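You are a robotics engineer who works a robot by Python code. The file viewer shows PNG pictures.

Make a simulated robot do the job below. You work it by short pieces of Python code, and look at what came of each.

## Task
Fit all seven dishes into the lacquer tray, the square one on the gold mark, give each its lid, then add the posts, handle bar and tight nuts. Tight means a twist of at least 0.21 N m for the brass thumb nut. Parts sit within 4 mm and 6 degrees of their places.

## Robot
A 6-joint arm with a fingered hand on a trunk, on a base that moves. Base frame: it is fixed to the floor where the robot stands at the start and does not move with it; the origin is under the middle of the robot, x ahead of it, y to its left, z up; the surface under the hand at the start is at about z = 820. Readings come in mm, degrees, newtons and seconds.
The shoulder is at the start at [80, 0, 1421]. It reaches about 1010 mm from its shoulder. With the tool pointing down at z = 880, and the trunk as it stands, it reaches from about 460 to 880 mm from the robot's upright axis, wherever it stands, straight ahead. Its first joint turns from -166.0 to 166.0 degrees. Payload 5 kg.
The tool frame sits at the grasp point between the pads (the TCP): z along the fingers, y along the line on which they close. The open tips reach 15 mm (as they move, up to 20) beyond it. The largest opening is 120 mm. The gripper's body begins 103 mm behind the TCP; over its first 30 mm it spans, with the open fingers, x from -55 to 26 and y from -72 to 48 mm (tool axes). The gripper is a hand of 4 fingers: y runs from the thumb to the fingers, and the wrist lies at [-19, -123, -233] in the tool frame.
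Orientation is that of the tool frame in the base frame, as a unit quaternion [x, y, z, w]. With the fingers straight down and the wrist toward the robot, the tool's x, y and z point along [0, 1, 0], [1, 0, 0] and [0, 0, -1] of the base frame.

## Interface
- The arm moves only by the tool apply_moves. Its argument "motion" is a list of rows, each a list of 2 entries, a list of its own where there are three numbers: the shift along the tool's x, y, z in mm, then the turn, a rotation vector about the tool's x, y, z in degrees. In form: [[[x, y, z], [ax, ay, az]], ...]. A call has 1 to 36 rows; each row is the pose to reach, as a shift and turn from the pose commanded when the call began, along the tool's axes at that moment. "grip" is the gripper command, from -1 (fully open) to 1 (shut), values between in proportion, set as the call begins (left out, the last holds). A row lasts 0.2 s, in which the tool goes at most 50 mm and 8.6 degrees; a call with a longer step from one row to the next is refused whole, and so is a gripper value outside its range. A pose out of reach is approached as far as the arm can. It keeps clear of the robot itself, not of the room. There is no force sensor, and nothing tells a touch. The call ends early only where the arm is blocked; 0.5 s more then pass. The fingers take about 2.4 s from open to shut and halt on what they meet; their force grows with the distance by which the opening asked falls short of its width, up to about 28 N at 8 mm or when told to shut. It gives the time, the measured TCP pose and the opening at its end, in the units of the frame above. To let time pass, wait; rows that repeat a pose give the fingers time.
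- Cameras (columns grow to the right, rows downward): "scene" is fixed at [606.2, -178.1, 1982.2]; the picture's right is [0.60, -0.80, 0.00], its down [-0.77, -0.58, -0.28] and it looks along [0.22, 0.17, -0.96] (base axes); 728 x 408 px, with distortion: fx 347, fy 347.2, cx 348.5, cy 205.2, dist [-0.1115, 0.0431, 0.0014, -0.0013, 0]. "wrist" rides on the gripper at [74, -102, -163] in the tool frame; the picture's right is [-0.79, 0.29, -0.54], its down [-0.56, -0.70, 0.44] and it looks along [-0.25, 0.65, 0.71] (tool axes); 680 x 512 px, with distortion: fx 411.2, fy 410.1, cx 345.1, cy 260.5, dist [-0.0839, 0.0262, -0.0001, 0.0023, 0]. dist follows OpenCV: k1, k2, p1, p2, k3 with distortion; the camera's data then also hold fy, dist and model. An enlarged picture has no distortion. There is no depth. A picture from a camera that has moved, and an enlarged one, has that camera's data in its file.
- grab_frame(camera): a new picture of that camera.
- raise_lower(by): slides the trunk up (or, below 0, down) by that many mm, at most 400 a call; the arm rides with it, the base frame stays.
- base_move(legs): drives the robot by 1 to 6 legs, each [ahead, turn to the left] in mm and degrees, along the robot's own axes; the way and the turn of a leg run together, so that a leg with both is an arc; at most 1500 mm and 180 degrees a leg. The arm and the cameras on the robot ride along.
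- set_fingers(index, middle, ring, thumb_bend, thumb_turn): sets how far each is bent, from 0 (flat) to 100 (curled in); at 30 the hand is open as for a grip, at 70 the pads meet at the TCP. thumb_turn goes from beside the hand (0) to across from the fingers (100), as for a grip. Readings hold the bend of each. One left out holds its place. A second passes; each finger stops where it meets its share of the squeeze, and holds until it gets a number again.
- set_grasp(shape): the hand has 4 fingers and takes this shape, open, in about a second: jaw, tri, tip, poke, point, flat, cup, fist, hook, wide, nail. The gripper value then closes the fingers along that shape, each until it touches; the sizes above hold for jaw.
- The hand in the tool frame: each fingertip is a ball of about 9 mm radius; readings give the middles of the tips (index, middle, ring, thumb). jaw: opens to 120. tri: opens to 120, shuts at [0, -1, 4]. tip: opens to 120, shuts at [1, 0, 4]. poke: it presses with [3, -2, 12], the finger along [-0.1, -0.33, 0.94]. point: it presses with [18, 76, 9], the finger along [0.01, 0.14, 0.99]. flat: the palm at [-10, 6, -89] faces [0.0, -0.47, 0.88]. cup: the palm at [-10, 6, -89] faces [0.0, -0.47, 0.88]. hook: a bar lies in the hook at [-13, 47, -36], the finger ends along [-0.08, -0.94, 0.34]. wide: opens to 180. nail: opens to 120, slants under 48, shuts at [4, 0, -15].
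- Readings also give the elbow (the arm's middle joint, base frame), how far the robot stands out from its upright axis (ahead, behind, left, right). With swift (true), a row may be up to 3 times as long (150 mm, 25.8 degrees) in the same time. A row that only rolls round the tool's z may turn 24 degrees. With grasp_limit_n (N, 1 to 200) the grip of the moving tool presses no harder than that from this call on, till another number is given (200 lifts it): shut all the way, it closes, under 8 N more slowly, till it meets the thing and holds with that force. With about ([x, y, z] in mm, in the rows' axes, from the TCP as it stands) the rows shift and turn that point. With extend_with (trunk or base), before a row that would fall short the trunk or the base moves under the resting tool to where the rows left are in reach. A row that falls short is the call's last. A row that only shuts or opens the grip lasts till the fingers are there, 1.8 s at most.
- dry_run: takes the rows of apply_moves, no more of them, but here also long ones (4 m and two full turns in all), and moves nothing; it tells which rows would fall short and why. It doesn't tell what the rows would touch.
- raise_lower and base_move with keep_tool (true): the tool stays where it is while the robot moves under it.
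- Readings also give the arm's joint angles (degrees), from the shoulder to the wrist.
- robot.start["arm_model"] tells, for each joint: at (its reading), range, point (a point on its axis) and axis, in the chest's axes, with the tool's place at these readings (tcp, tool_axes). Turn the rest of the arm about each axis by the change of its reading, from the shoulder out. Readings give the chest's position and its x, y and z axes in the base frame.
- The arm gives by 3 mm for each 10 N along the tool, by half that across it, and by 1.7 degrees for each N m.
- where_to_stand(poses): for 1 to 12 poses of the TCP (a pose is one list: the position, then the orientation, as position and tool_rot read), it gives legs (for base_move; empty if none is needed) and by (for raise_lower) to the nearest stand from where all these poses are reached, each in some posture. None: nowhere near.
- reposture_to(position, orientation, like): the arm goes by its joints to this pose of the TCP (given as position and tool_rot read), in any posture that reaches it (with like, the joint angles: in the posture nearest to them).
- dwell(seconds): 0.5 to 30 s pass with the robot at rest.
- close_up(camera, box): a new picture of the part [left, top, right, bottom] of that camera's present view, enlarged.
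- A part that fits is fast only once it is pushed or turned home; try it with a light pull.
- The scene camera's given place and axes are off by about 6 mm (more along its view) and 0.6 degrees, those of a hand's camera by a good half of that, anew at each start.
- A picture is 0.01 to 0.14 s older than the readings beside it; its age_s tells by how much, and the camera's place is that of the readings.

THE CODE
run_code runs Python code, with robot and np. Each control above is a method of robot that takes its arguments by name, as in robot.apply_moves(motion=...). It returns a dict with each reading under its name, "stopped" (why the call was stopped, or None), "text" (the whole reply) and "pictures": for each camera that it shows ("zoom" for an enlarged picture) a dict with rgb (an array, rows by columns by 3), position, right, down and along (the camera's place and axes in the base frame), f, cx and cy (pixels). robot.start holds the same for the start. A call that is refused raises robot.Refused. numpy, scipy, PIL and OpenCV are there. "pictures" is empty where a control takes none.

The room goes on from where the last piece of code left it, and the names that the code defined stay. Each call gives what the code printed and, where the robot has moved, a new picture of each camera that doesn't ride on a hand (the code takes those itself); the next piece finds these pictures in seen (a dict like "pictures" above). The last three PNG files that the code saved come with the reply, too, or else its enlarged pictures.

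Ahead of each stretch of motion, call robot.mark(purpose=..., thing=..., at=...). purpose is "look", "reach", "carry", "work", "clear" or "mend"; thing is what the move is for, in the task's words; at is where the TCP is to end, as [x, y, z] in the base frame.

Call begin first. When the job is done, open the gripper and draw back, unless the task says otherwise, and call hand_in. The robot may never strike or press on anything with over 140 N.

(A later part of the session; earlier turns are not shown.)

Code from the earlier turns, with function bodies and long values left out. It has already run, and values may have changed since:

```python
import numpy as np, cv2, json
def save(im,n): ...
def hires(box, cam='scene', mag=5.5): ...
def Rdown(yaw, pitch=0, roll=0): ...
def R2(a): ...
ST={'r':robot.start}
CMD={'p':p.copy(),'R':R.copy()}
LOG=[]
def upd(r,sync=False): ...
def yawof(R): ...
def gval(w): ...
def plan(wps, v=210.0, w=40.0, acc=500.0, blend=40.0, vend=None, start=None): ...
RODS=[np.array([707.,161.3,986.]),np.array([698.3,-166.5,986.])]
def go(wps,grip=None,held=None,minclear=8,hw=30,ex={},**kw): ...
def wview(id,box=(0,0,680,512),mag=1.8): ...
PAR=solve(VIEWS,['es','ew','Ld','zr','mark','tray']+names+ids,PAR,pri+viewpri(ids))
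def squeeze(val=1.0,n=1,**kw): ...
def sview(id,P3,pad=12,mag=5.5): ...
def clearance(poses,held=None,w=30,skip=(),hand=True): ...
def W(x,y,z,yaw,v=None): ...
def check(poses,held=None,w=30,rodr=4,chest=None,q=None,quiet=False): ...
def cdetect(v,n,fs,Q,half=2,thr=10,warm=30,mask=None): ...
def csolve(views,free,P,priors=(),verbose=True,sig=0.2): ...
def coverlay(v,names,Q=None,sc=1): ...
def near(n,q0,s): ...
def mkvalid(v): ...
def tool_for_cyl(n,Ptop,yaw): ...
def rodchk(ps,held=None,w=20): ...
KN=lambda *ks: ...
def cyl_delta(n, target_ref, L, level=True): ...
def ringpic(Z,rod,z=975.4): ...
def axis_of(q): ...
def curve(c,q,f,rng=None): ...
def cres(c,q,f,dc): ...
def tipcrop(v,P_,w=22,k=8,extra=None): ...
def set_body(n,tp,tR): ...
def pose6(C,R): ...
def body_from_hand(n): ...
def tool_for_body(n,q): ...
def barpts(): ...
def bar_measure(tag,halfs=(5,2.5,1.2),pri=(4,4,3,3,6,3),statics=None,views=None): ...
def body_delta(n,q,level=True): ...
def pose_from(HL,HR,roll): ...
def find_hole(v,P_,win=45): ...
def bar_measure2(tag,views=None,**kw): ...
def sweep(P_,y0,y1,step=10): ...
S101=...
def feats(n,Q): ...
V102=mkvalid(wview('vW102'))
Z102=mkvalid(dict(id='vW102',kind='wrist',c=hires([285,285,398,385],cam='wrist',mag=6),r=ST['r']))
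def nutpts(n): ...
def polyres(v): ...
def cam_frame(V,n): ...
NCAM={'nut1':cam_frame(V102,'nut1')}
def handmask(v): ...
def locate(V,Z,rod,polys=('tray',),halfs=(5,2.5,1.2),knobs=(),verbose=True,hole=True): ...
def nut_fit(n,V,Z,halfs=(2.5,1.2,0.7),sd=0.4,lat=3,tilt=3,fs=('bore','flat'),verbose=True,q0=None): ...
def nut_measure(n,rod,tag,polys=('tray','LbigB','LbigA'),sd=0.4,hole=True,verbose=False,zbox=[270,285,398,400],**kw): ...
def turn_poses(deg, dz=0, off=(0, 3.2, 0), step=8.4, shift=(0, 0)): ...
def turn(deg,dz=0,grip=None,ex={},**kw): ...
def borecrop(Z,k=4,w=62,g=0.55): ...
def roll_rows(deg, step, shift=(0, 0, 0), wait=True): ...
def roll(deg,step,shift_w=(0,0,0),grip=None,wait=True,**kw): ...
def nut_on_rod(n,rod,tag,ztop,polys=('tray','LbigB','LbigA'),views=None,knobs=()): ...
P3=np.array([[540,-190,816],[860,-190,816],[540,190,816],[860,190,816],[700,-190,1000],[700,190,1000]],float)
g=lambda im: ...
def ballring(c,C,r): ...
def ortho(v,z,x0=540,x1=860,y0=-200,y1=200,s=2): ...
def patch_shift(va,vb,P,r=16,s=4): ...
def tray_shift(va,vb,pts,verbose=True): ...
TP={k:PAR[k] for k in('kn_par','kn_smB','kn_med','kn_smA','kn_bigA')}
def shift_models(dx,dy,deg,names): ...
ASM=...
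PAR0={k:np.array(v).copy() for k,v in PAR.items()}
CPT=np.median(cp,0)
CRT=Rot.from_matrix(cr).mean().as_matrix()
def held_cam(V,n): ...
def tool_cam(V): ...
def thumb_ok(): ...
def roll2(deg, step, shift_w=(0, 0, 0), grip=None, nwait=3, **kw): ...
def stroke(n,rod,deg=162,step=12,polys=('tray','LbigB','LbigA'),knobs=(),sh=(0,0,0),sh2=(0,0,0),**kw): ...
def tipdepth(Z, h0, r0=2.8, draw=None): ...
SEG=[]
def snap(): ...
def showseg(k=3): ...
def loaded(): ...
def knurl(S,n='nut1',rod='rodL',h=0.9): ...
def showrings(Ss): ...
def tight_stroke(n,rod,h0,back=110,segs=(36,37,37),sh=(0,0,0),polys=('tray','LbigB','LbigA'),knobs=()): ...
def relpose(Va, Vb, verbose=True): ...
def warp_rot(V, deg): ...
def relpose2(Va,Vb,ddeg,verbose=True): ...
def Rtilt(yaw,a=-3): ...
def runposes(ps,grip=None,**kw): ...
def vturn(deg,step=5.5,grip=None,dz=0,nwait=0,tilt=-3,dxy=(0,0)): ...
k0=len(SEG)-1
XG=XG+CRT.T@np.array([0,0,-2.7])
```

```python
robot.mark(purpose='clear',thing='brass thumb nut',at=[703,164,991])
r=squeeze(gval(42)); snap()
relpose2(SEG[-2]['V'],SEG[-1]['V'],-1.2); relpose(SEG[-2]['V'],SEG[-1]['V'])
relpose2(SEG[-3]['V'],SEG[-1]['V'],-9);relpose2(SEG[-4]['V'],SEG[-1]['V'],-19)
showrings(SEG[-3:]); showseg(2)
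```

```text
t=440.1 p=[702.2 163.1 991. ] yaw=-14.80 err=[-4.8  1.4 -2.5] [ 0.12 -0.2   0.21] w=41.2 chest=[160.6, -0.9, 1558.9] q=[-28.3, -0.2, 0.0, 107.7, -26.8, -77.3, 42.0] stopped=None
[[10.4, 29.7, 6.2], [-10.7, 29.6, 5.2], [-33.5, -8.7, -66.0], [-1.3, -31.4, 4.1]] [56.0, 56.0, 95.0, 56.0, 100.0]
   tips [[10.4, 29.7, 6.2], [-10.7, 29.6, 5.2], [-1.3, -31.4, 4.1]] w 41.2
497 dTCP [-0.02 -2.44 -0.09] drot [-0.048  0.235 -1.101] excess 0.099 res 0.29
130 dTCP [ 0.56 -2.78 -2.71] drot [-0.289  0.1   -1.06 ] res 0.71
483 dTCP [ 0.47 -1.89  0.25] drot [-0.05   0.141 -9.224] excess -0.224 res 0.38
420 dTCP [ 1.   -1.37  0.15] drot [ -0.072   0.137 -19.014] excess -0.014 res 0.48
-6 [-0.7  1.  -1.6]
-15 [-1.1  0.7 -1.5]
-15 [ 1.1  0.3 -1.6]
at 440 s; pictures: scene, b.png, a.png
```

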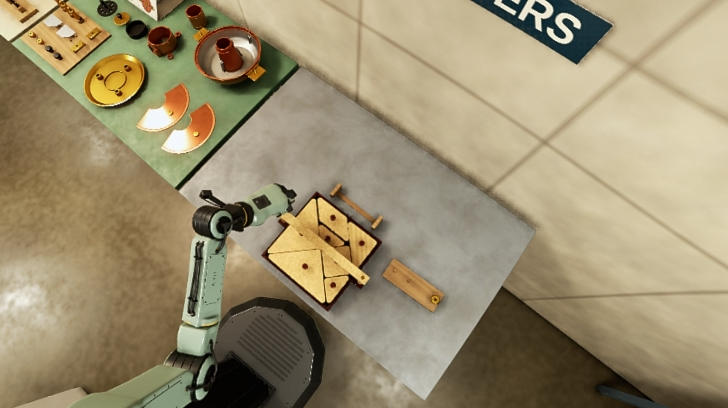

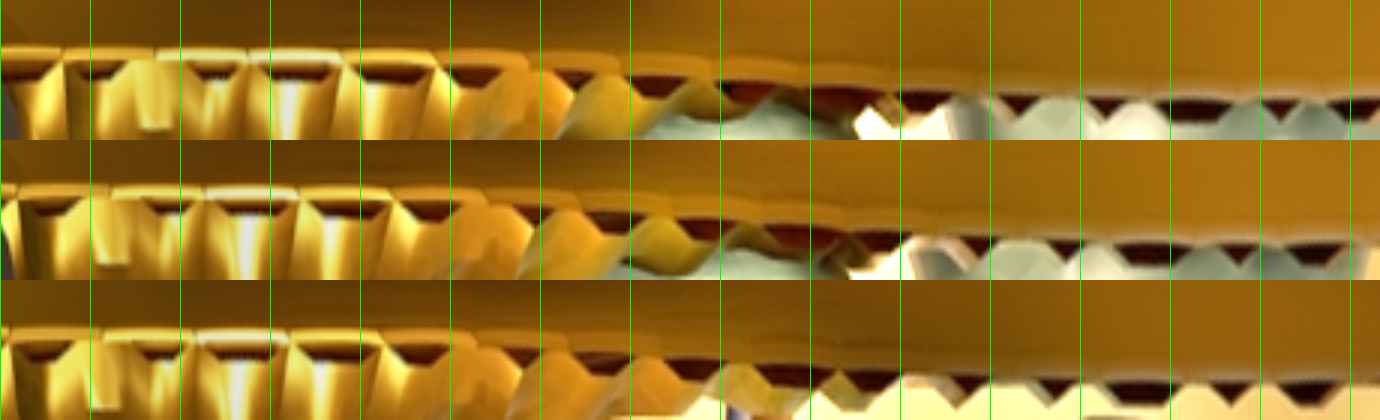

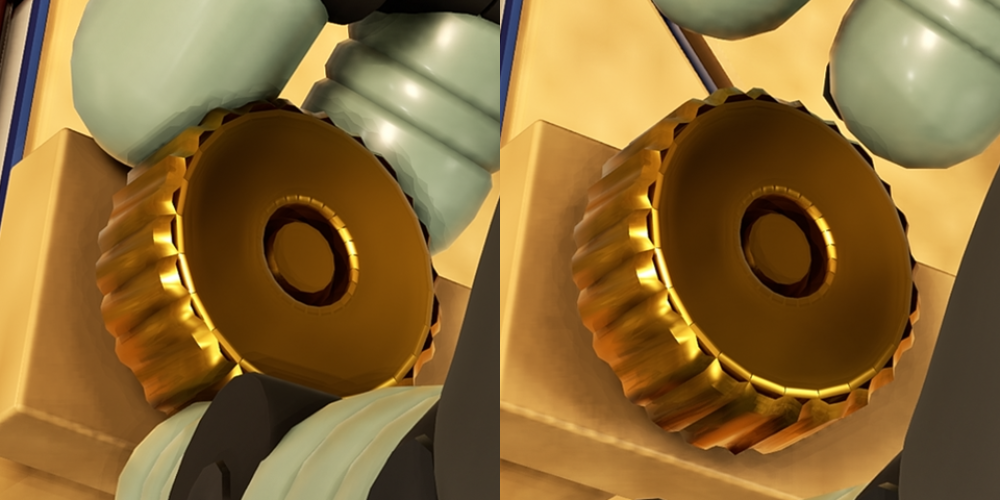

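```python
robot.mark(purpose='work',thing='brass thumb nut',at=[703,164,991])
p0=CMD['p'].copy(); d=np.array([-0.3,1.5,0.5])
ys=[-10,-2,6,14,21,25]
r=runposes([(p0+d*(i+1)/len(ys),Rtilt(y)) for i,y in enumerate(ys)]); ST['yaw']=25; snap(); SEG[-1]['yaw']=25; k0=len(SEG)-1
knurl(SEG[-1]); print(SEG[-1]['held'])
assert np.linalg.norm(SEG[-1]['held'][:2]-[-0.5,1.2])<2.2
r=squeeze(1.0); snap(); SEG[-1]['yaw']=25
relpose2(SEG[-2]['V'],SEG[-1]['V'],0)
showrings(SEG[k0:]); showseg(2)
```

```text
t=441.8 p=[703.7 164.1 993.3] yaw=25.01 err=[-3.   0.9 -0.7] [ 0.03 -0.15  0.  ] w=41.5 chest=[160.4, -0.8, 1558.9] q=[-14.2, -2.0, 0.0, 109.8, 7.5, -68.4, -11.2] stopped=None
   tips [[10.4, 29.7, 6.2], [-10.7, 29.6, 5.2], [0.0, -31.5, 4.1]] w 41.5
[-0.11931839  0.31202718 -1.4943055 ]
t=443.2 p=[702.7 163.5 992.4] yaw=25.01 err=[-4.   0.3 -1.6] [ 0.03 -0.15  0.  ] w=18.9 chest=[160.9, -0.9, 1558.9] q=[-14.3, -2.1, 0.0, 109.8, 7.3, -68.2, -11.0] stopped=None
[[12.1, 17.4, 4.9], [-12.5, 16.9, 4.6], [-32.3, -9.4, -69.2], [1.2, -20.4, 2.9]] [64.0, 65.0, 97.0, 63.0, 100.0]
   tips [[12.1, 17.4, 4.9], [-12.5, 16.9, 4.6], [1.2, -20.4, 2.9]] w 18.9
500 dTCP [ 0.39 -0.   -0.47] drot [-0.011  0.026 -0.041] excess -0.041 res 0.16
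25 [-0.1  0.3 -1.5]
25 [-0.2  0.2 -1.5]
at 443 s; pictures: scene, b.png, a.png
```

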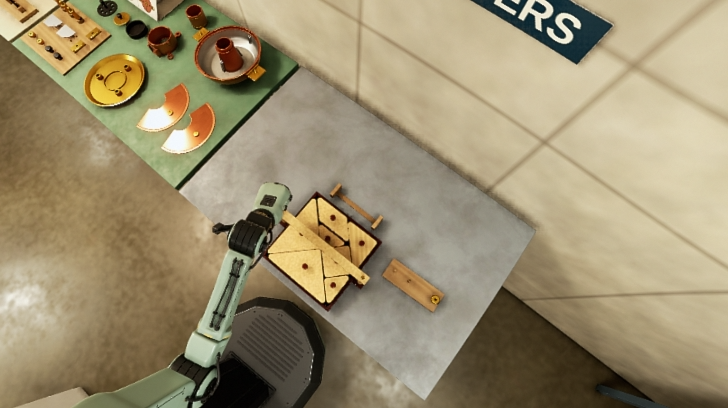

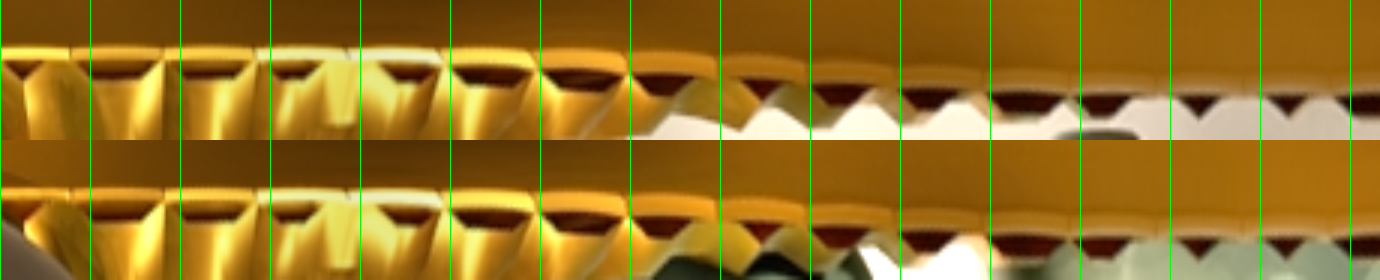

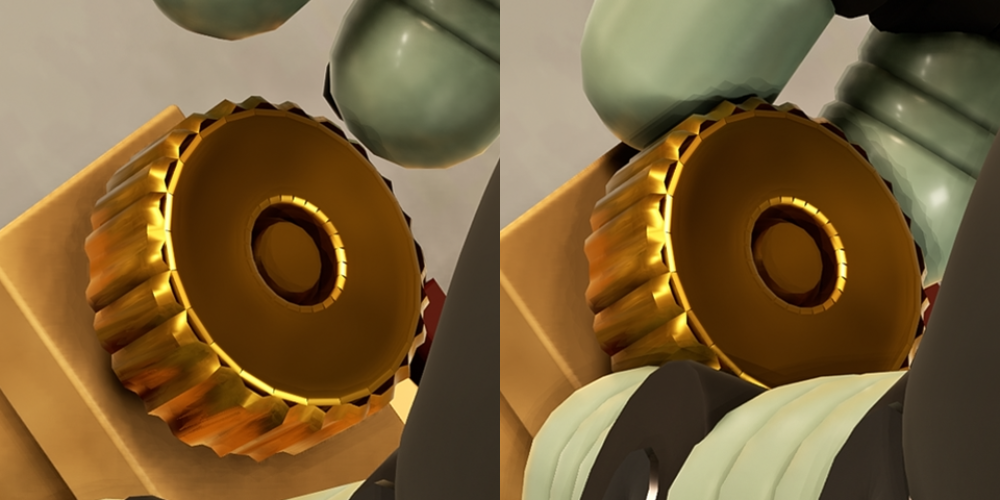

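```python
vturn(12); relpose2(SEG[-2]['V'],SEG[-1]['V'],-12)
r=robot.set_fingers(thumb_turn=96); upd(r); print(r['bend'],r['shape']); snap(); SEG[-1]['yaw']=ST['yaw']
relpose2(SEG[-2]['V'],SEG[-1]['V'],0)
showrings(SEG[-3:]); showseg(3)
```

```text
t=444.2 p=[701.9 164.3 991.7] yaw=13.17 err=[-4.8  1.1 -2.3] [ 0.01 -0.26  0.16] w=15.3 chest=[160.5, -0.8, 1558.9] q=[-18.8, -2.8, 0.0, 110.6, -4.0, -67.7, 6.0] stopped=None
   tips [[12.2, 16.2, 4.9], [-12.5, 16.9, 4.6], [-2.5, -18.8, 2.8]] w 15.3
487 dTCP [-0.89  0.76 -0.33] drot [  0.277  -0.056 -11.85 ] excess 0.15 res 0.43
t=445.1 p=[705.2 165.3 991.9] yaw=13.17 err=[-1.5  2.1 -2.1] [ 0.01 -0.26  0.16] w=9.8 chest=[161.2, -0.0, 1559.3] q=[-18.8, -2.5, 0.0, 110.3, -4.0, -67.8, 5.9] stopped=None
[68.0, 66.0, 100.0, 66.0, 94.0] fingers
   tips [[12.4, 12.8, 4.9], [-11.4, 15.3, 6.0], [17.1, -9.9, 0.2]] w 9.8
499 dTCP [ 2.48  0.9  -0.33] drot [-0.022  0.064  0.072] excess 0.072 res 0.19
25 [-0.2  0.2 -1.5]
13 [-1.1  1.  -1.5]
13 [-1.5  1.8 -1.6]
at 445 s; pictures: scene, b.png, a.png
```

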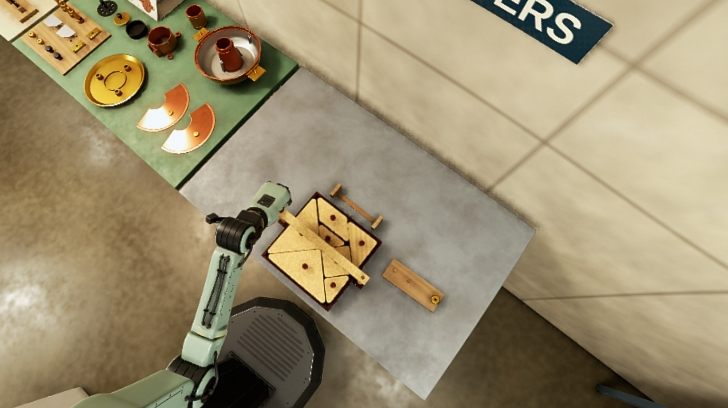

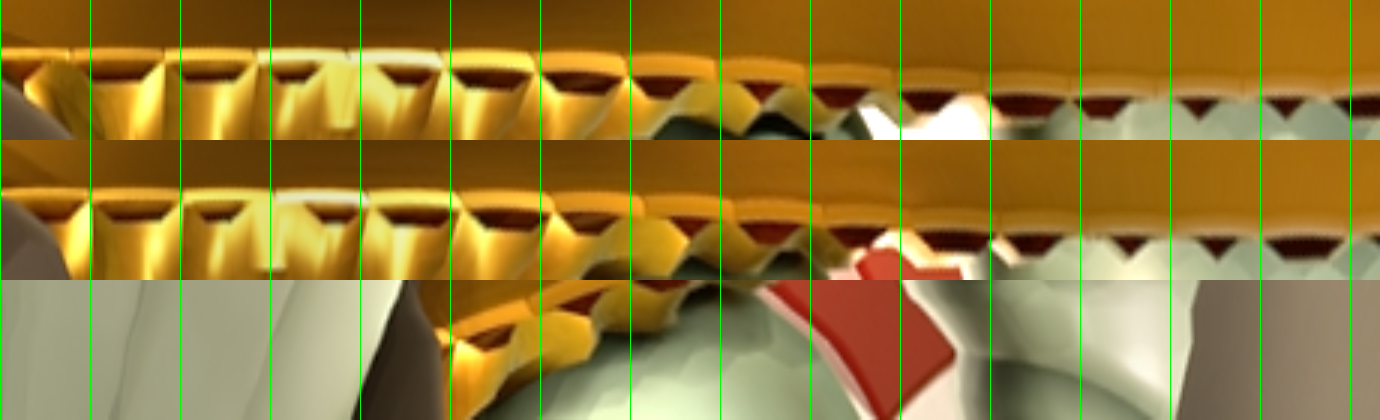

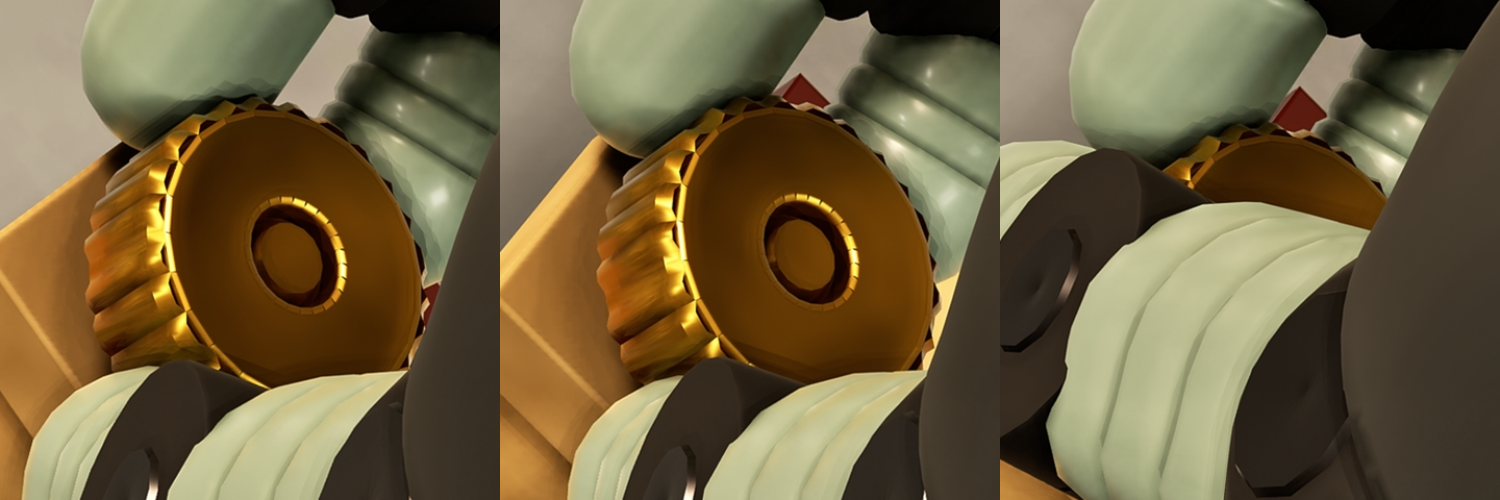

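```python
robot.mark(purpose='mend',thing='brass thumb nut',at=[703,164,991])
r=squeeze(gval(42)); print(r['shape']); snap(); SEG[-1]['yaw']=ST['yaw']
relpose2(SEG[-2]['V'],SEG[-1]['V'],0); relpose2(SEG[-3]['V'],SEG[-1]['V'],0)
showrings([SEG[-3],SEG[-1]]); showseg(2)
```

```text
t=446.7 p=[703.3 165.3 992.1] yaw=13.16 err=[-3.4  2.1 -1.9] [-0.01 -0.1   0.16] w=43.3 chest=[160.4, -0.0, 1559.1] q=[-18.9, -2.7, 0.0, 110.5, -4.1, -67.9, 6.0] stopped=None
[[10.8, 29.2, 4.4], [-12.2, 29.5, 5.1], [-32.7, -8.9, -65.9], [0.7, -30.3, 3.0]] [56.0, 56.0, 95.0, 56.0, 100.0]
tri
   tips [[10.8, 29.2, 4.4], [-12.2, 29.5, 5.1], [0.7, -30.3, 3.0]] w 43.3
467 dTCP [-2.31 -1.1   0.28] drot [-0.103  0.113 -0.139] excess -0.139 res 0.24
500 dTCP [ 0.14 -0.06  0.14] drot [-0.164  0.175 -0.067] excess -0.067 res 0.24
13 [-1.1  1.  -1.5]
13 [-1.   1.1 -1.4]
at 447 s; pictures: scene, b.png, a.png
```

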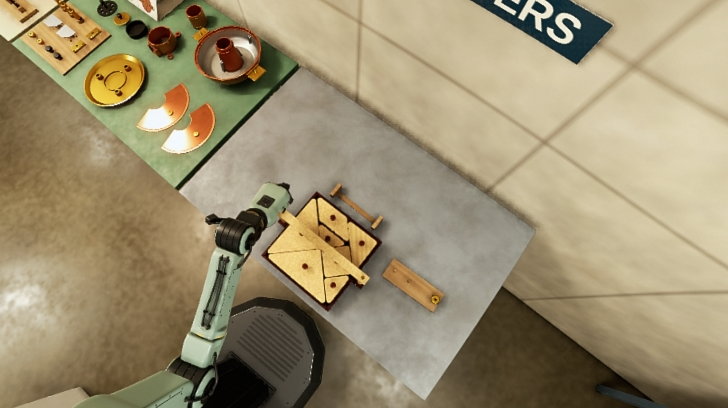

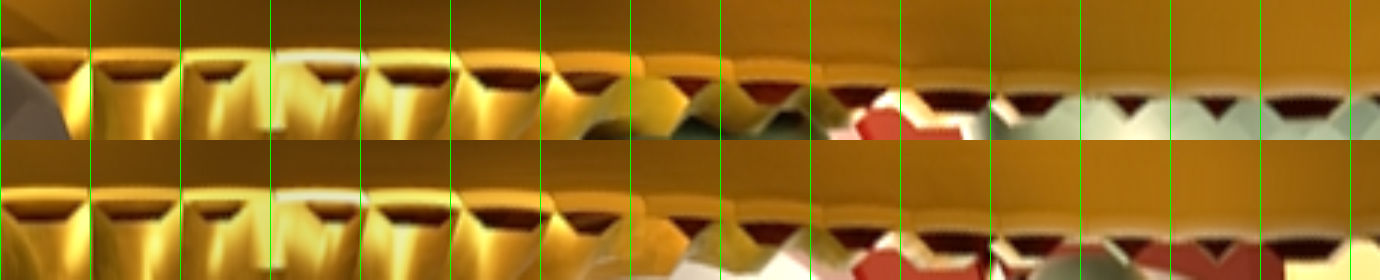

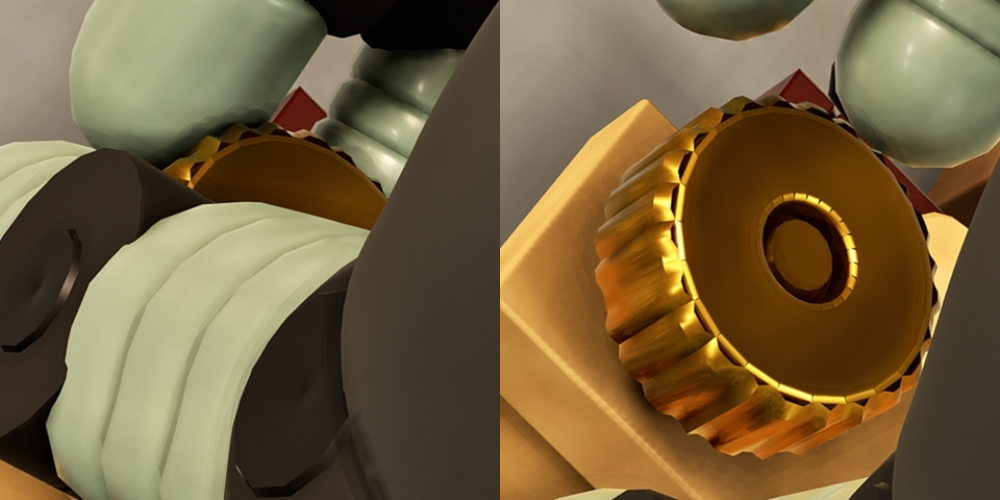

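```python
robot.mark(purpose='work',thing='brass thumb nut',at=[703,164,992.3])
p0=CMD['p'].copy(); d=np.array([0,0,2.0])
r=runposes([(p0+d*0.6,Rtilt(20,-4.2)),(p0+d,Rtilt(26,-5))]); ST['yaw']=26; snap(); SEG[-1]['yaw']=26; k0=len(SEG)-1
x=relpose2(SEG[-2]['V'],SEG[-1]['V'],13)
XG=XG+CRT.T@np.array([0,0,x[2]]); knurl(SEG[-1]); print(SEG[-1]['held'])
assert np.linalg.norm(SEG[-1]['held'][:2]-[-0.5,0.8])<2.2 and 0.8<x[2]<3 and thumb_ok()
vturn(28,grip=1,nwait=1,tilt=-5); relpose2(SEG[-2]['V'],SEG[-1]['V'],-28)
showrings(SEG[k0:]); showseg(2)
```

```text
t=447.5 p=[702.  165.  994.9] yaw=26.19 err=[-4.7  1.8 -1.1] [ 0.01 -0.41  0.18] w=43.0 chest=[160.7, -0.3, 1559.1] q=[-13.7, -3.1, 0.0, 110.4, 9.0, -65.8, -13.0] stopped=None
   tips [[10.8, 29.2, 4.4], [-12.2, 29.5, 5.1], [0.7, -30.3, 3.0]] w 43.0
457 dTCP [ 0.74 -0.58  2.65] drot [ 0.688 -2.076 12.748] excess -0.252 res 0.31
[-0.39927249  0.17569569  1.07224599]
t=450.2 p=[701.9 167.3 994.8] yaw=-1.54 err=[-4.8  4.1 -1.2] [ 0.06 -0.35  0.46] w=17.1 chest=[158.4, 0.1, 1560.4] q=[-25.1, -3.2, 0.0, 110.4, -18.9, -69.1, 27.5] stopped=None
   tips [[11.9, 13.1, 4.2], [-11.9, 18.8, 3.9], [-3.7, -18.7, 2.0]] w 17.1
356 dTCP [-1.04  2.68 -1.1 ] drot [ 1.7700e-01  9.0000e-03 -2.7432e+01] excess 0.568 res 0.91
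26 [-0.4  0.2  1.1]
-2 [-3.   1.9  1.1]
at 450 s; pictures: scene, b.png, a.png
```

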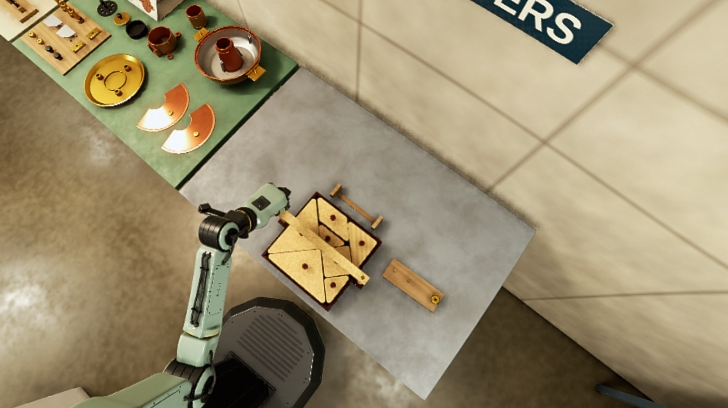

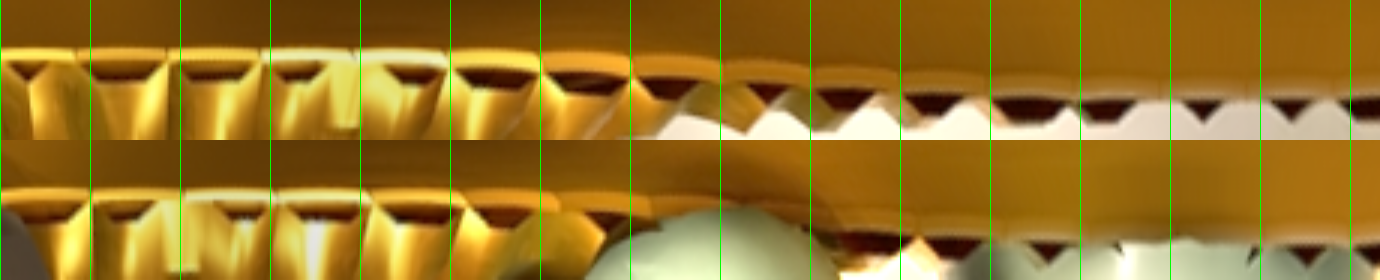

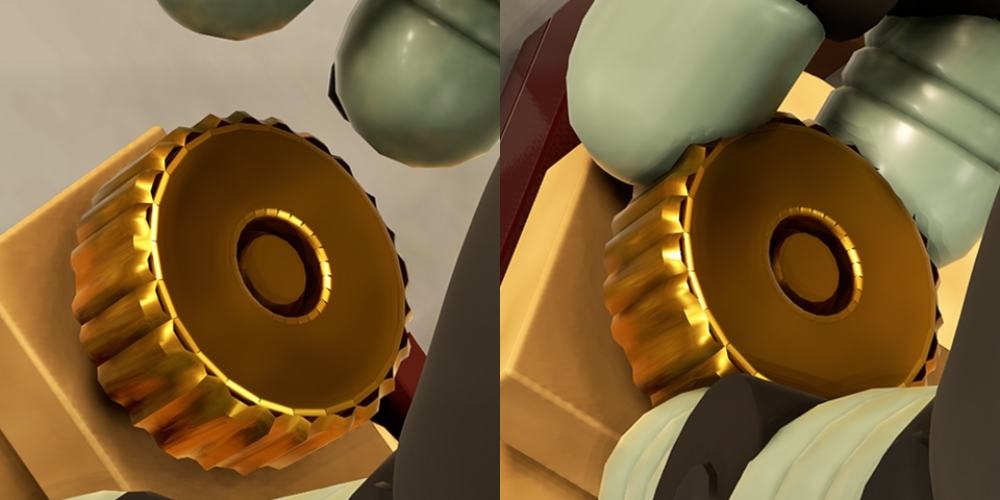

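```python
vturn(8,step=4,tilt=-5); relpose2(SEG[-2]['V'],SEG[-1]['V'],-8)
showrings(SEG[k0:]); showseg(2)
```

```text
t=450.9 p=[702.1 167.5 994.8] yaw=-8.78 err=[-4.6  4.3 -1.2] [ 0.04 -0.21  1.23] w=16.6 chest=[159.3, 1.9, 1559.7] q=[-27.8, -2.1, 0.0, 109.3, -24.8, -72.7, 36.9] stopped=None
   tips [[11.9, 13.1, 4.2], [-11.9, 18.8, 3.9], [-5.4, -19.2, 1.0]] w 16.6
463 dTCP [-0.02  0.13 -0.18] drot [ 0.127 -0.045 -7.146] excess 0.854 res 0.36
26 [-0.4  0.2  1.1]
-2 [-3.   1.9  1.1]
-10 [-2.9  2.3  1.2]
at 451 s; pictures: scene, b.png, a.png
```

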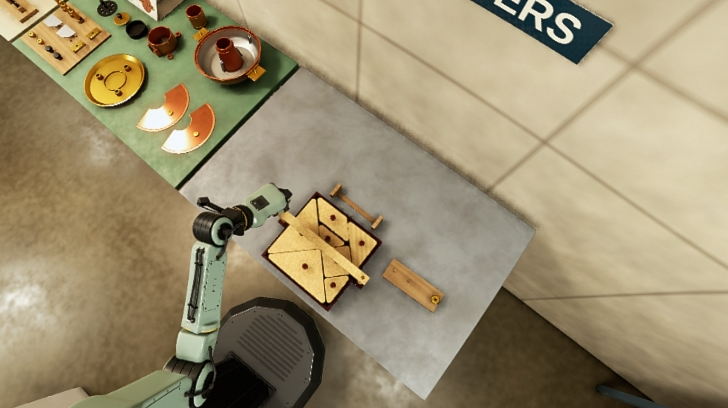

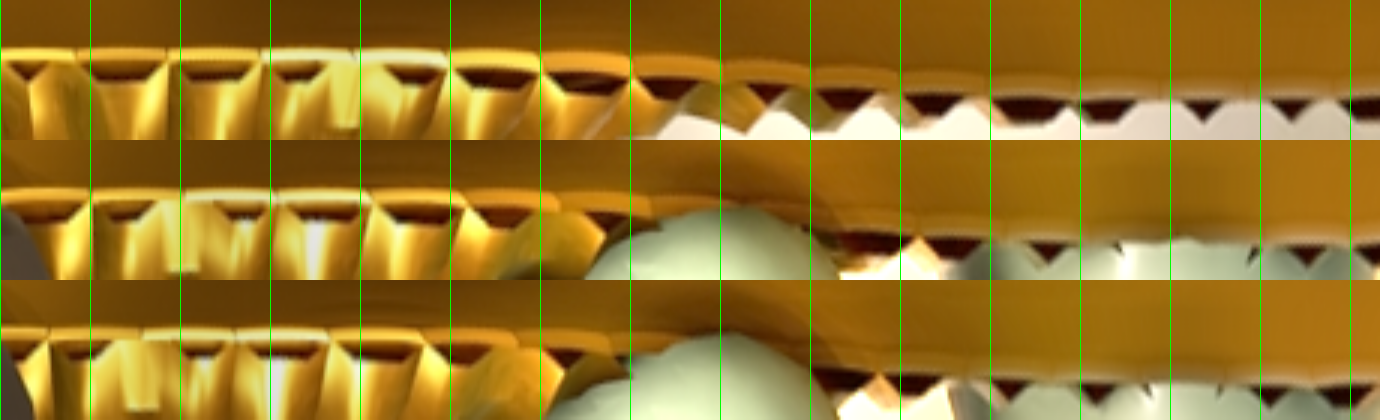

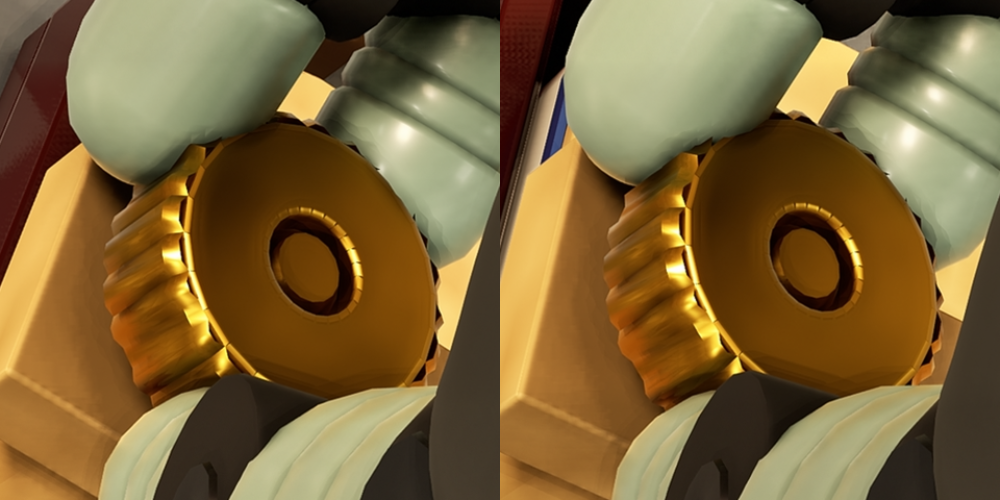

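```python
r=robot.dwell(seconds=1.0); upd(r); snap(); SEG[-1]['yaw']=ST['yaw']
relpose2(SEG[-2]['V'],SEG[-1]['V'],0)
showrings(SEG[k0:]); showseg(2)
```

```text
t=451.9 p=[705.7 168.6 993.4] yaw=-9.43 err=[-1.   5.4 -2.6] [ 0.22 -0.39  0.59] w=16.9 chest=[160.7, 2.8, 1559.3] q=[-28.0, -1.8, 0.0, 108.9, -25.3, -72.7, 37.7] stopped=None
   tips [[9.9, 9.1, 3.1], [-12.5, 17.4, 3.2], [14.9, -3.0, -4.0]] w 16.9
497 dTCP [ 4.38  1.24 -0.38] drot [-0.018 -0.076 -0.797] excess -0.797 res 0.31
26 [-0.4  0.2  1.1]
-2 [-3.   1.9  1.1]
-10 [-2.9  2.3  1.2]
-10 [-0.3  1.   1.1]
at 452 s; pictures: scene, b.png, a.png
```

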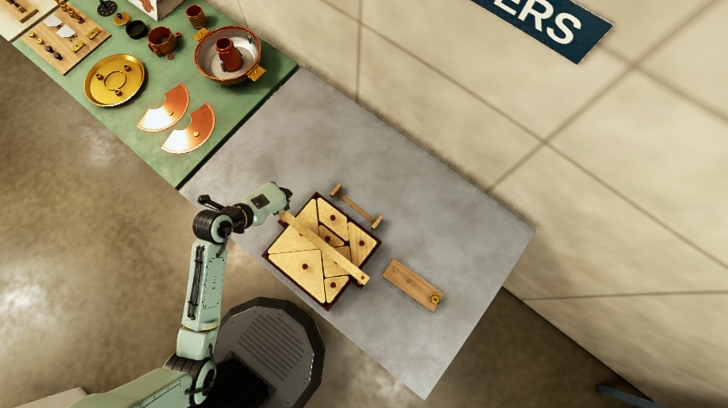

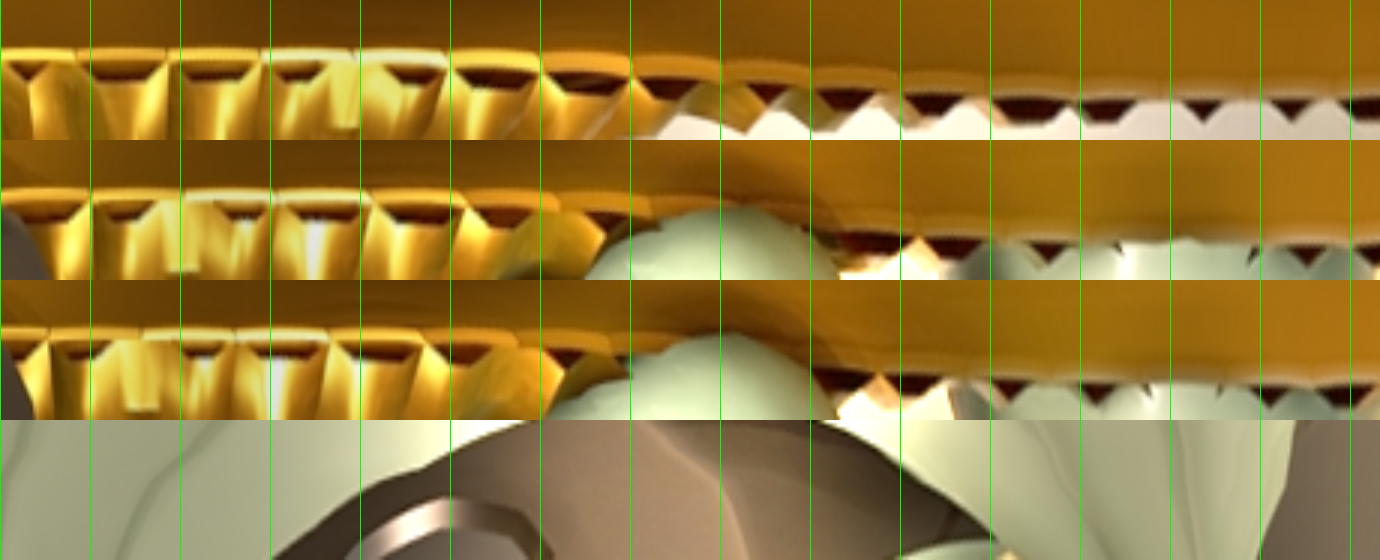

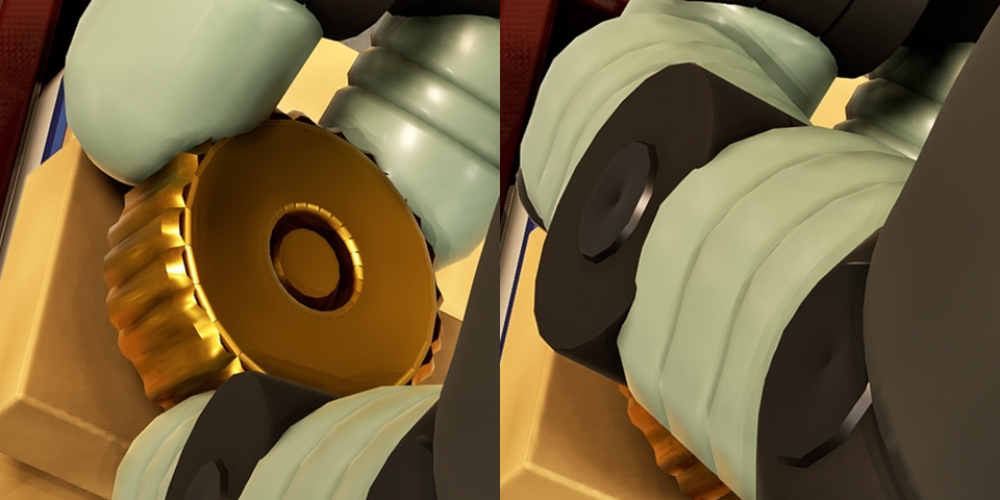

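```python
robot.mark(purpose='clear',thing='brass thumb nut',at=[703,164,1030])
r=squeeze(gval(42)); snap(); SEG[-1]['yaw']=ST['yaw']
relpose2(SEG[-2]['V'],SEG[-1]['V'],0); relpose2(SEG[-3]['V'],SEG[-1]['V'],-1); relpose2(SEG[-4]['V'],SEG[-1]['V'],-8)
showrings([SEG[-3],SEG[-1]]); showseg(2)
S140=mkvalid(sview('vS140',P3)); x=tray_shift(S101,S140,TP,verbose=False)
print('nut1 as held',CPT+CRT@NCAM['nut1'][0],NCAM['nut1'])
for l in LOG:
    if 300<l[0]<330: print(l[0],l[1],round(yawof(l[2]),1),l[3].round(1),round(yawof(l[4]),1),l[5])
```

```text
t=453.5 p=[702.2 162.  993.5] yaw=-10.00 err=[-4.5 -1.2 -2.5] [ 0.08 -0.38  0.01] w=42.6 chest=[159.6, -1.0, 1559.4] q=[-27.9, -2.0, 0.0, 109.1, -25.5, -73.2, 37.9] stopped=None
[[10.7, 29.7, 5.3], [-11.8, 30.3, 5.3], [-33.6, -9.6, -66.1], [-0.3, -31.7, 3.8]] [56.0, 56.0, 95.0, 54.0, 100.0]
   tips [[10.7, 29.7, 5.3], [-11.8, 30.3, 5.3], [-0.3, -31.7, 3.8]] w 42.6
500 dTCP [-3.8  -3.78  0.64] drot [-0.013  0.225 -0.405] excess -0.405 res 0.33
488 dTCP [ 0.57 -2.43 -0.06] drot [-0.04   0.114 -1.222] excess -0.222 res 0.28
471 dTCP [ 0.47 -2.33 -0.09] drot [ 0.076  0.071 -8.365] excess -0.365 res 0.46
-10 [-2.9  2.3  1.2]
-10 [-1.   0.4  1. ]
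shift [-1.65  2.08] rot 0.33 res 0.89
nut1 as held [0.69595095 3.09949587 1.80347136] (array([ -3.13105172,  41.30167447, 206.59974285]), array([ 0.5283586 , -0.45414361, -0.71734983]))
302.2 [888.4   1.1 853.8] -2.1 [8.895e+02 7.000e-01 8.530e+02] -2.3 [1.6, 24.5, 0.0, 51.7, -0.4, -39.2, 0.8]
302.7 [886.9   2.6 854.8] -2.1 [889.3   1.  854.2] -2.0 [1.5, 24.2, 0.0, 52.4, -0.5, -39.7, 0.9]
304.8 [887.3   2.5 854.6] -2.1 [889.3   1.  854.2] -2.0 [1.5, 24.3, 0.0, 52.4, -0.5, -39.6, 0.9]
307.9 [6.9770e+02 6.0000e-01 1.0109e+03] -1.5 [6.991e+02 6.000e-01 1.010e+03] -1.7 [2.7, -4.9, 0.0, 117.1, 0.7, -74.9, -1.0]
308.9 [ 701.9    2.2 1002.3] 0.3 [ 703.     2.1 1002.6] 0.5 [2.5, -4.4, 0.0, 115.3, 1.1, -73.9, -2.9]
309.7 [ 700.1    2.2 1004.1] -0.6 [ 702.6    1.6 1002.9] -0.9 [2.3, -4.5, 0.0, 115.5, 0.4, -73.9, -1.8]
310.7 [ 701.1    2.7 1002.9] -1.6 [ 702.9    1.5 1001.8] -1.5 [1.9, -4.5, 0.0, 115.4, -0.4, -73.9, -0.5]
311.5 [701.2   3.8 997.8] -1.6 [703.    1.5 996.8] -1.5 [1.9, -4.6, 0.0, 114.7, -0.4, -73.0, -0.5]
312.5 [701.    1.1 988.8] -1.5 [703.    1.1 988.8] -1.3 [2.0, -4.9, 0.0, 113.5, -0.3, -71.5, -0.6]
313.9 [701.9   2.  979.1] -0.8 [703.3   1.1 974.8] -0.9 [2.7, -5.2, 0.0, 111.9, 1.1, -69.4, -1.7]
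314.6 [702.    2.2 978.1] -0.5 [704.1   1.1 977.8] -0.5 [2.9, -5.2, 0.0, 111.7, 1.6, -69.2, -2.5]
315.3 [702.5   2.6 974.4] -0.4 [703.9   1.1 974. ] -0.5 [3.2, -5.1, 0.0, 111.2, 2.1, -69.2, -2.7]
316.8 [702.7   1.4 973.7] -0.4 [703.9   1.1 974. ] -0.5 [3.2, -5.1, 0.0, 111.0, 2.0, -69.0, -2.7]
320.3 [ 798.9 -324.9  878. ] -15.0 [ 798.1 -325.   875. ] -15.0 [35.8, 24.7, 0.0, 55.5, 17.2, -46.2, -29.0]
321.3 [ 795.1 -325.7  844.4] -15.1 [ 798.2 -325.   841.8] -15.0 [35.9, 27.1, 0.0, 45.6, 19.7, -39.2, -32.4]
322.9 [ 795.6 -324.6  844.1] -15.0 [ 798.2 -325.   841.8] -15.0 [35.9, 26.9, 0.0, 45.8, 20.0, -39.0, -32.7]
327.7 [ 703.8  158.5 1016.3] 100.1 [ 707.4  158.6 1017.6] 100.0 [-4.7, 19.0, 0.0, 87.9, 38.6, -106.4, -83.9]
328.6 [ 705.2  158.5 1012.7] 100.1 [ 709.4  157.5 1014.5] 100.0 [-4.6, 19.2, 0.0, 87.3, 38.5, -106.1, -84.3]
329.6 [ 706.2  159.3 1008.4] 100.1 [ 709.4  157.3 1009. ] 100.0 [-4.5, 19.1, 0.0, 86.5, 38.4, -105.4, -84.9]
at 454 s; pictures: scene, b.png, a.png
```

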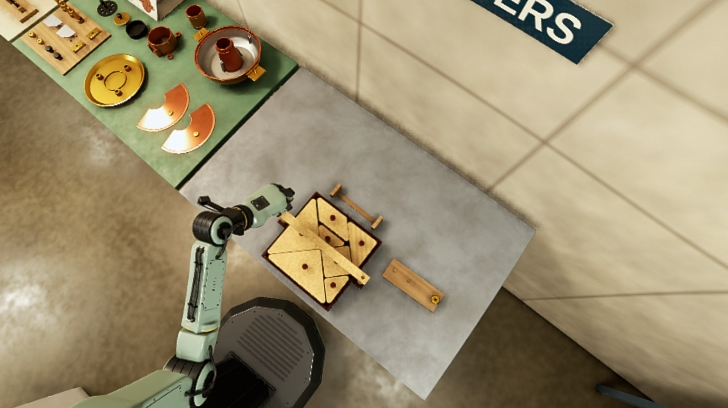

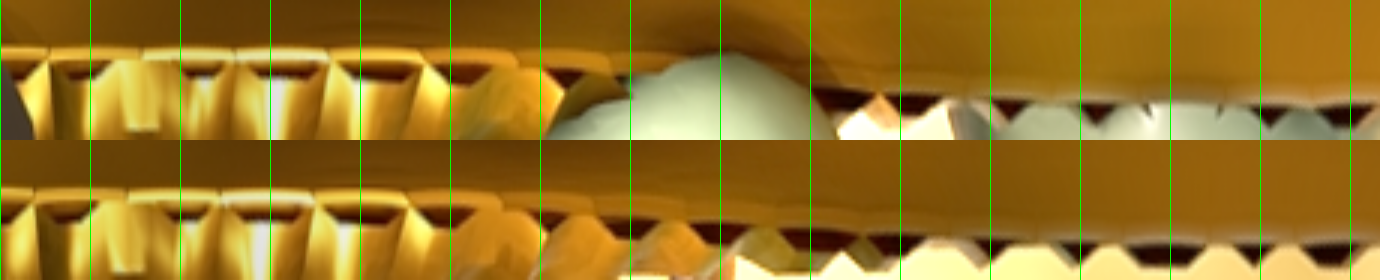

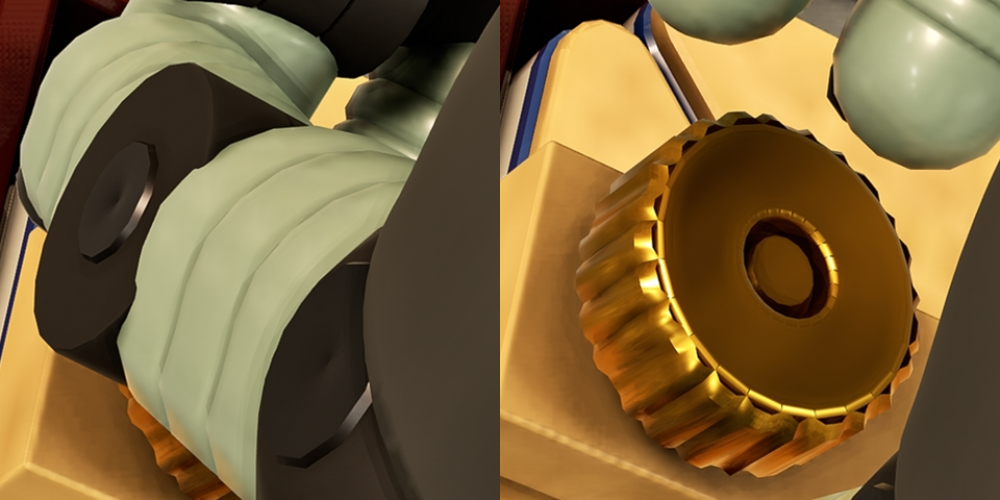

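```python
for k in ASM: PAR[k]=PAR0[k].copy()
shift_models(x[0],x[1],np.degrees(x[2]),ASM); RODS[0]=PAR['rodL'][:3].copy(); RODS[1]=PAR['rodR'][:3].copy(); print(RODS)
print(patch_shift(S101,S140,np.array([695.3,-168,975.1]),r=14))
print('CMD',CMD['p']); CMD['p']=CMD['p']+np.array([-4.2,1.0,-2.0])
n2=PAR['nut2'][:3].copy(); Rg=Rdown(-30); g=n2-Rg@np.array([0.3,2.2,0]); p0=CMD['p'].copy()
wps=[(p0+[0,0,42],Rtilt(-10,-3),120),W(770,-60,1035,-18),W(g[0],g[1]+10,950,-30),W(g[0],g[1],874,-30,140)]
ps=plan(wps,v=260,blend=45); print(len(ps)); print(check(ps,w=42)[:2],clearance(ps,w=42)); print(rodchk(ps[4:],w=42))
print([tuple(p.round().astype(int).tolist()) for p,R in ps])
```

```text
[array([702.27163766, 164.70941117, 991.6       ]), array([ 694.58759544, -159.3408016 ,  991.6       ])]
(array([-1.27843503,  0.71794882]), np.float32(0.9301838))
CMD [706.74002176 163.21803206 995.97795337]
17
check n=17 ikerr=0.0 rodclear=16 elbowclear=327 qmin=[-28.  -1.  50. -25. -81. -12.] qmax=[ 38.  28. 115.   7. -41.  37.] dq=8
   armclear 137
(np.float64(0.01714408509980528), np.float64(15.657856894634442)) {'postL': (30.7, 0), 'bar': (20.9, 0), 'nut2': (20.1, 16), 'board': (32.5, 16)}
[[np.float64(110.3), np.float64(41.7)]]
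[(703, 164, 1007), (704, 160, 1028), (712, 132, 1035), (726, 86, 1036), (740, 39, 1035), (755, -9, 1035), (767, -57, 1032), (772, -106, 1023), (775, -154, 1009), (777, -202, 996), (780, -250, 983), (783, -298, 970), (785, -344, 957), (786, -369, 937), (786, -379, 913), (786, -382, 887), (786, -384, 874)]
at 454 s; pictures: none, as the robot has not moved
```

```python
robot.mark(purpose='reach',thing='brass thumb nut',at=[float(g[0]),float(g[1]),844.5])
r=go(wps,v=260,blend=45,hw=42,ex=dict(grasp_limit_n=16))
V141=mkvalid(wview('vW141')); save(V141['c']['rgb'],'a.png')
print([o[:2] for o in V102['cobs']],[o[:2] for o in Z102['cobs']], V102.get('obs') and set(o[0] for o in V102['obs']))
```

```text
check n=17 ikerr=0.0 rodclear=16 elbowclear=327 qmin=[-28.  -1.  50. -25. -81. -12.] qmax=[ 38.  28. 115.   7. -41.  37.] dq=8
   armclear 137
t=457.4 p=[ 785.8 -383.6  875.7] yaw=-29.64 err=[-0.6  0.1  1.7] [ 0.06 -0.1   0.36] w=42.3 chest=[159.8, -0.7, 1559.9] q=[38.5, 28.0, 0.0, 49.9, 8.0, -41.4, -13.0] stopped=None
[('board', 'fart'), ('board', 'neart'), ('board', 'endLt')] [('nut1', 'bore'), ('nut1', 'flat')] None
at 457 s; pictures: scene, a.png
```

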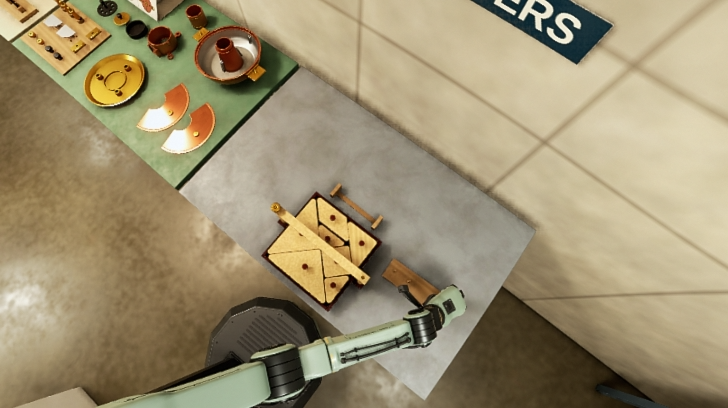

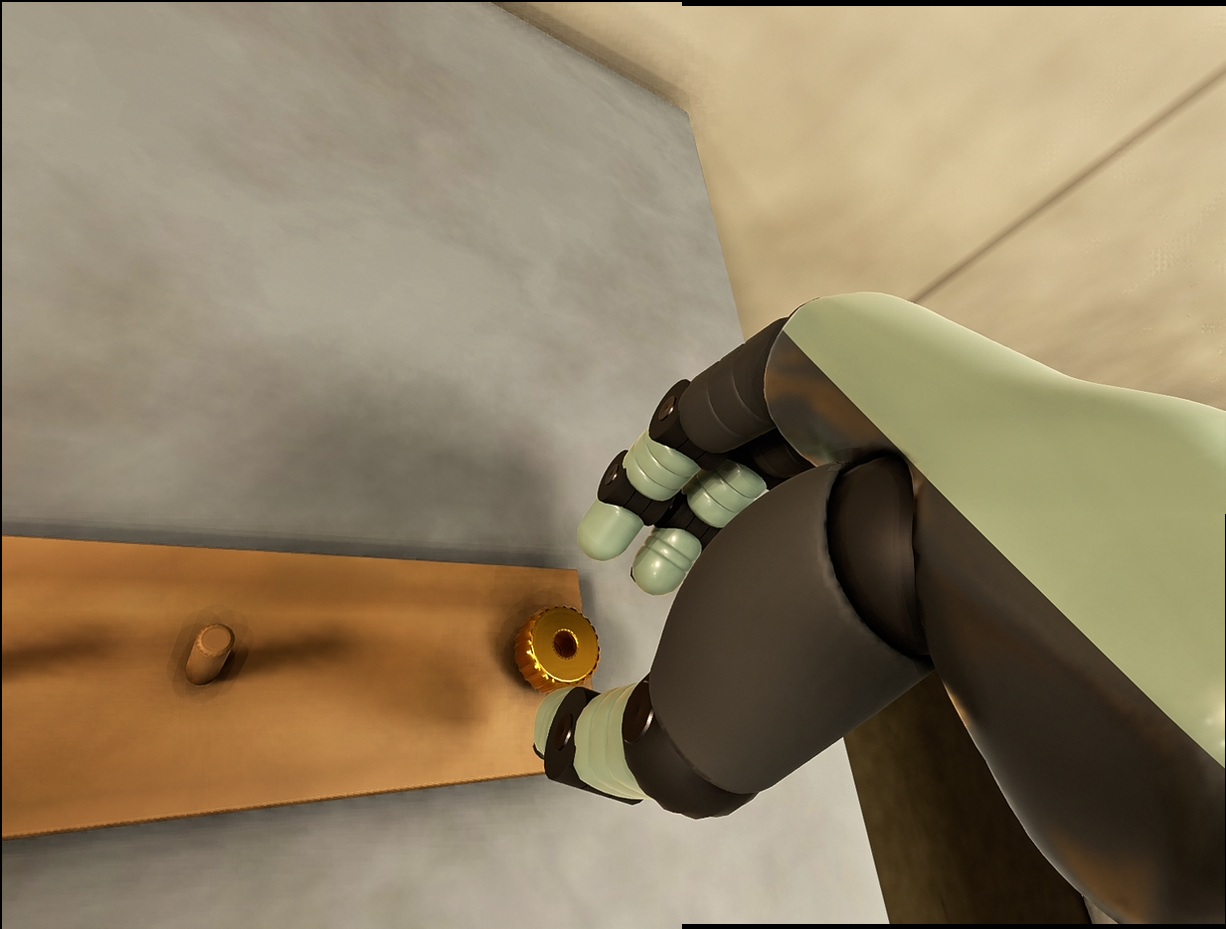

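```python
Z141=mkvalid(dict(id='vW141',kind='wrist',c=hires([255,310,368,395],cam='wrist',mag=6),r=ST['r']))
PAR['vW141']=np.zeros(6); q0=np.array([788.5,-384.5,843,0,0.]); PAR['nut2']=q0.copy(); hv=handmask(V141); hz=handmask(Z141)
for h in (4,2,1):
    V141['cobs']=cdetect(V141,'board',['fart','neart','endRt'],PAR,h,warm=25,mask=hv)
    Z141['cobs']=cdetect(Z141,'nut2',['bore','flat'],PAR,min(h,2.5),warm=25,mask=hz)
    PAR.update(csolve([V141,Z141],['vW141','nut2'],PAR,[lambda Q:Q['vW141']/np.array((1.3,1.3,1.3,.2,.2,.2)),near('nut2',q0,(1.5,1.5,.2,.1,.1))],verbose=h==1))
print(PAR['nut2'].round(2),PAR['vW141'].round(2),'tool',tool_cam(V141)[0].round(2),'nut in tool',held_cam(V141,'nut2').round(2))
save(coverlay(Z141,['nut2','board'],sc=1.3),'a.png')
S141=mkvalid(sview('vS141',P3)); x=tray_shift(S101,S141,TP)
for P_ in ([695.3,-168,975.1],[705,170,975.1],[700,0,975.1]): print(patch_shift(S101,S141,np.array(P_),r=16))
save(cv2.resize(S141['c']['rgb'],None,fx=1.5,fy=1.5),'b.png')
```

```text
vW141 [0.12, 0.85, -0.07, 0.06, -0.01, -0.02] +- [0.97, 0.75, 0.99, 0.16, 0.18, 0.17]
nut2 [789.18, -384.27, 843.01, -0.0, 0.01] +- [0.32, 1.1, 0.2, 0.1, 0.1]
vW141/board.neart:-0.00~0.01/4 vW141/nut2.bore:+0.27~0.29/44 vW141/nut2.flat:-0.03~0.22/33
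[ 7.8918e+02 -3.8427e+02  8.4301e+02 -0.0000e+00  1.0000e-02] [ 0.12  0.85 -0.07  0.06 -0.01 -0.02] tool [ 786.79 -383.88  875.87] nut in tool [ 0.77  2.29 32.87]
kn_par [-2.65  2.75] 0.997
kn_smB [-1.92  2.18] 0.993
kn_med [-1.1  3. ] 0.992
kn_smA [-0.89  1.98] 0.988
kn_bigA [-1.22  1.69] 0.998
corner1 [-0.81  1.39] 0.973
corner2 [-0.71  3.14] 0.989
mid [-1.61  1.74] 0.956
mid2 [-1.03  1.91] 0.99
mid3 [-1.52  2.46] 0.991
kn_bigB [-2.23  1.46] 0.996
kn_sq [-1.65  1.69] 0.984
corner3 [-2.17  1.13] 0.968
corner4 [-1.94  2.57] 0.975
shift [-1.65  2.05] rot 0.33 res 0.84
(array([-1.27459357,  0.72436064]), np.float32(0.9724382))
(array([-1.61383542,  7.8471498 ]), np.float32(0.42541268))
(array([-1.71396826,  1.75078308]), np.float32(0.9732091))
at 457 s; pictures: a.png, b.png
```

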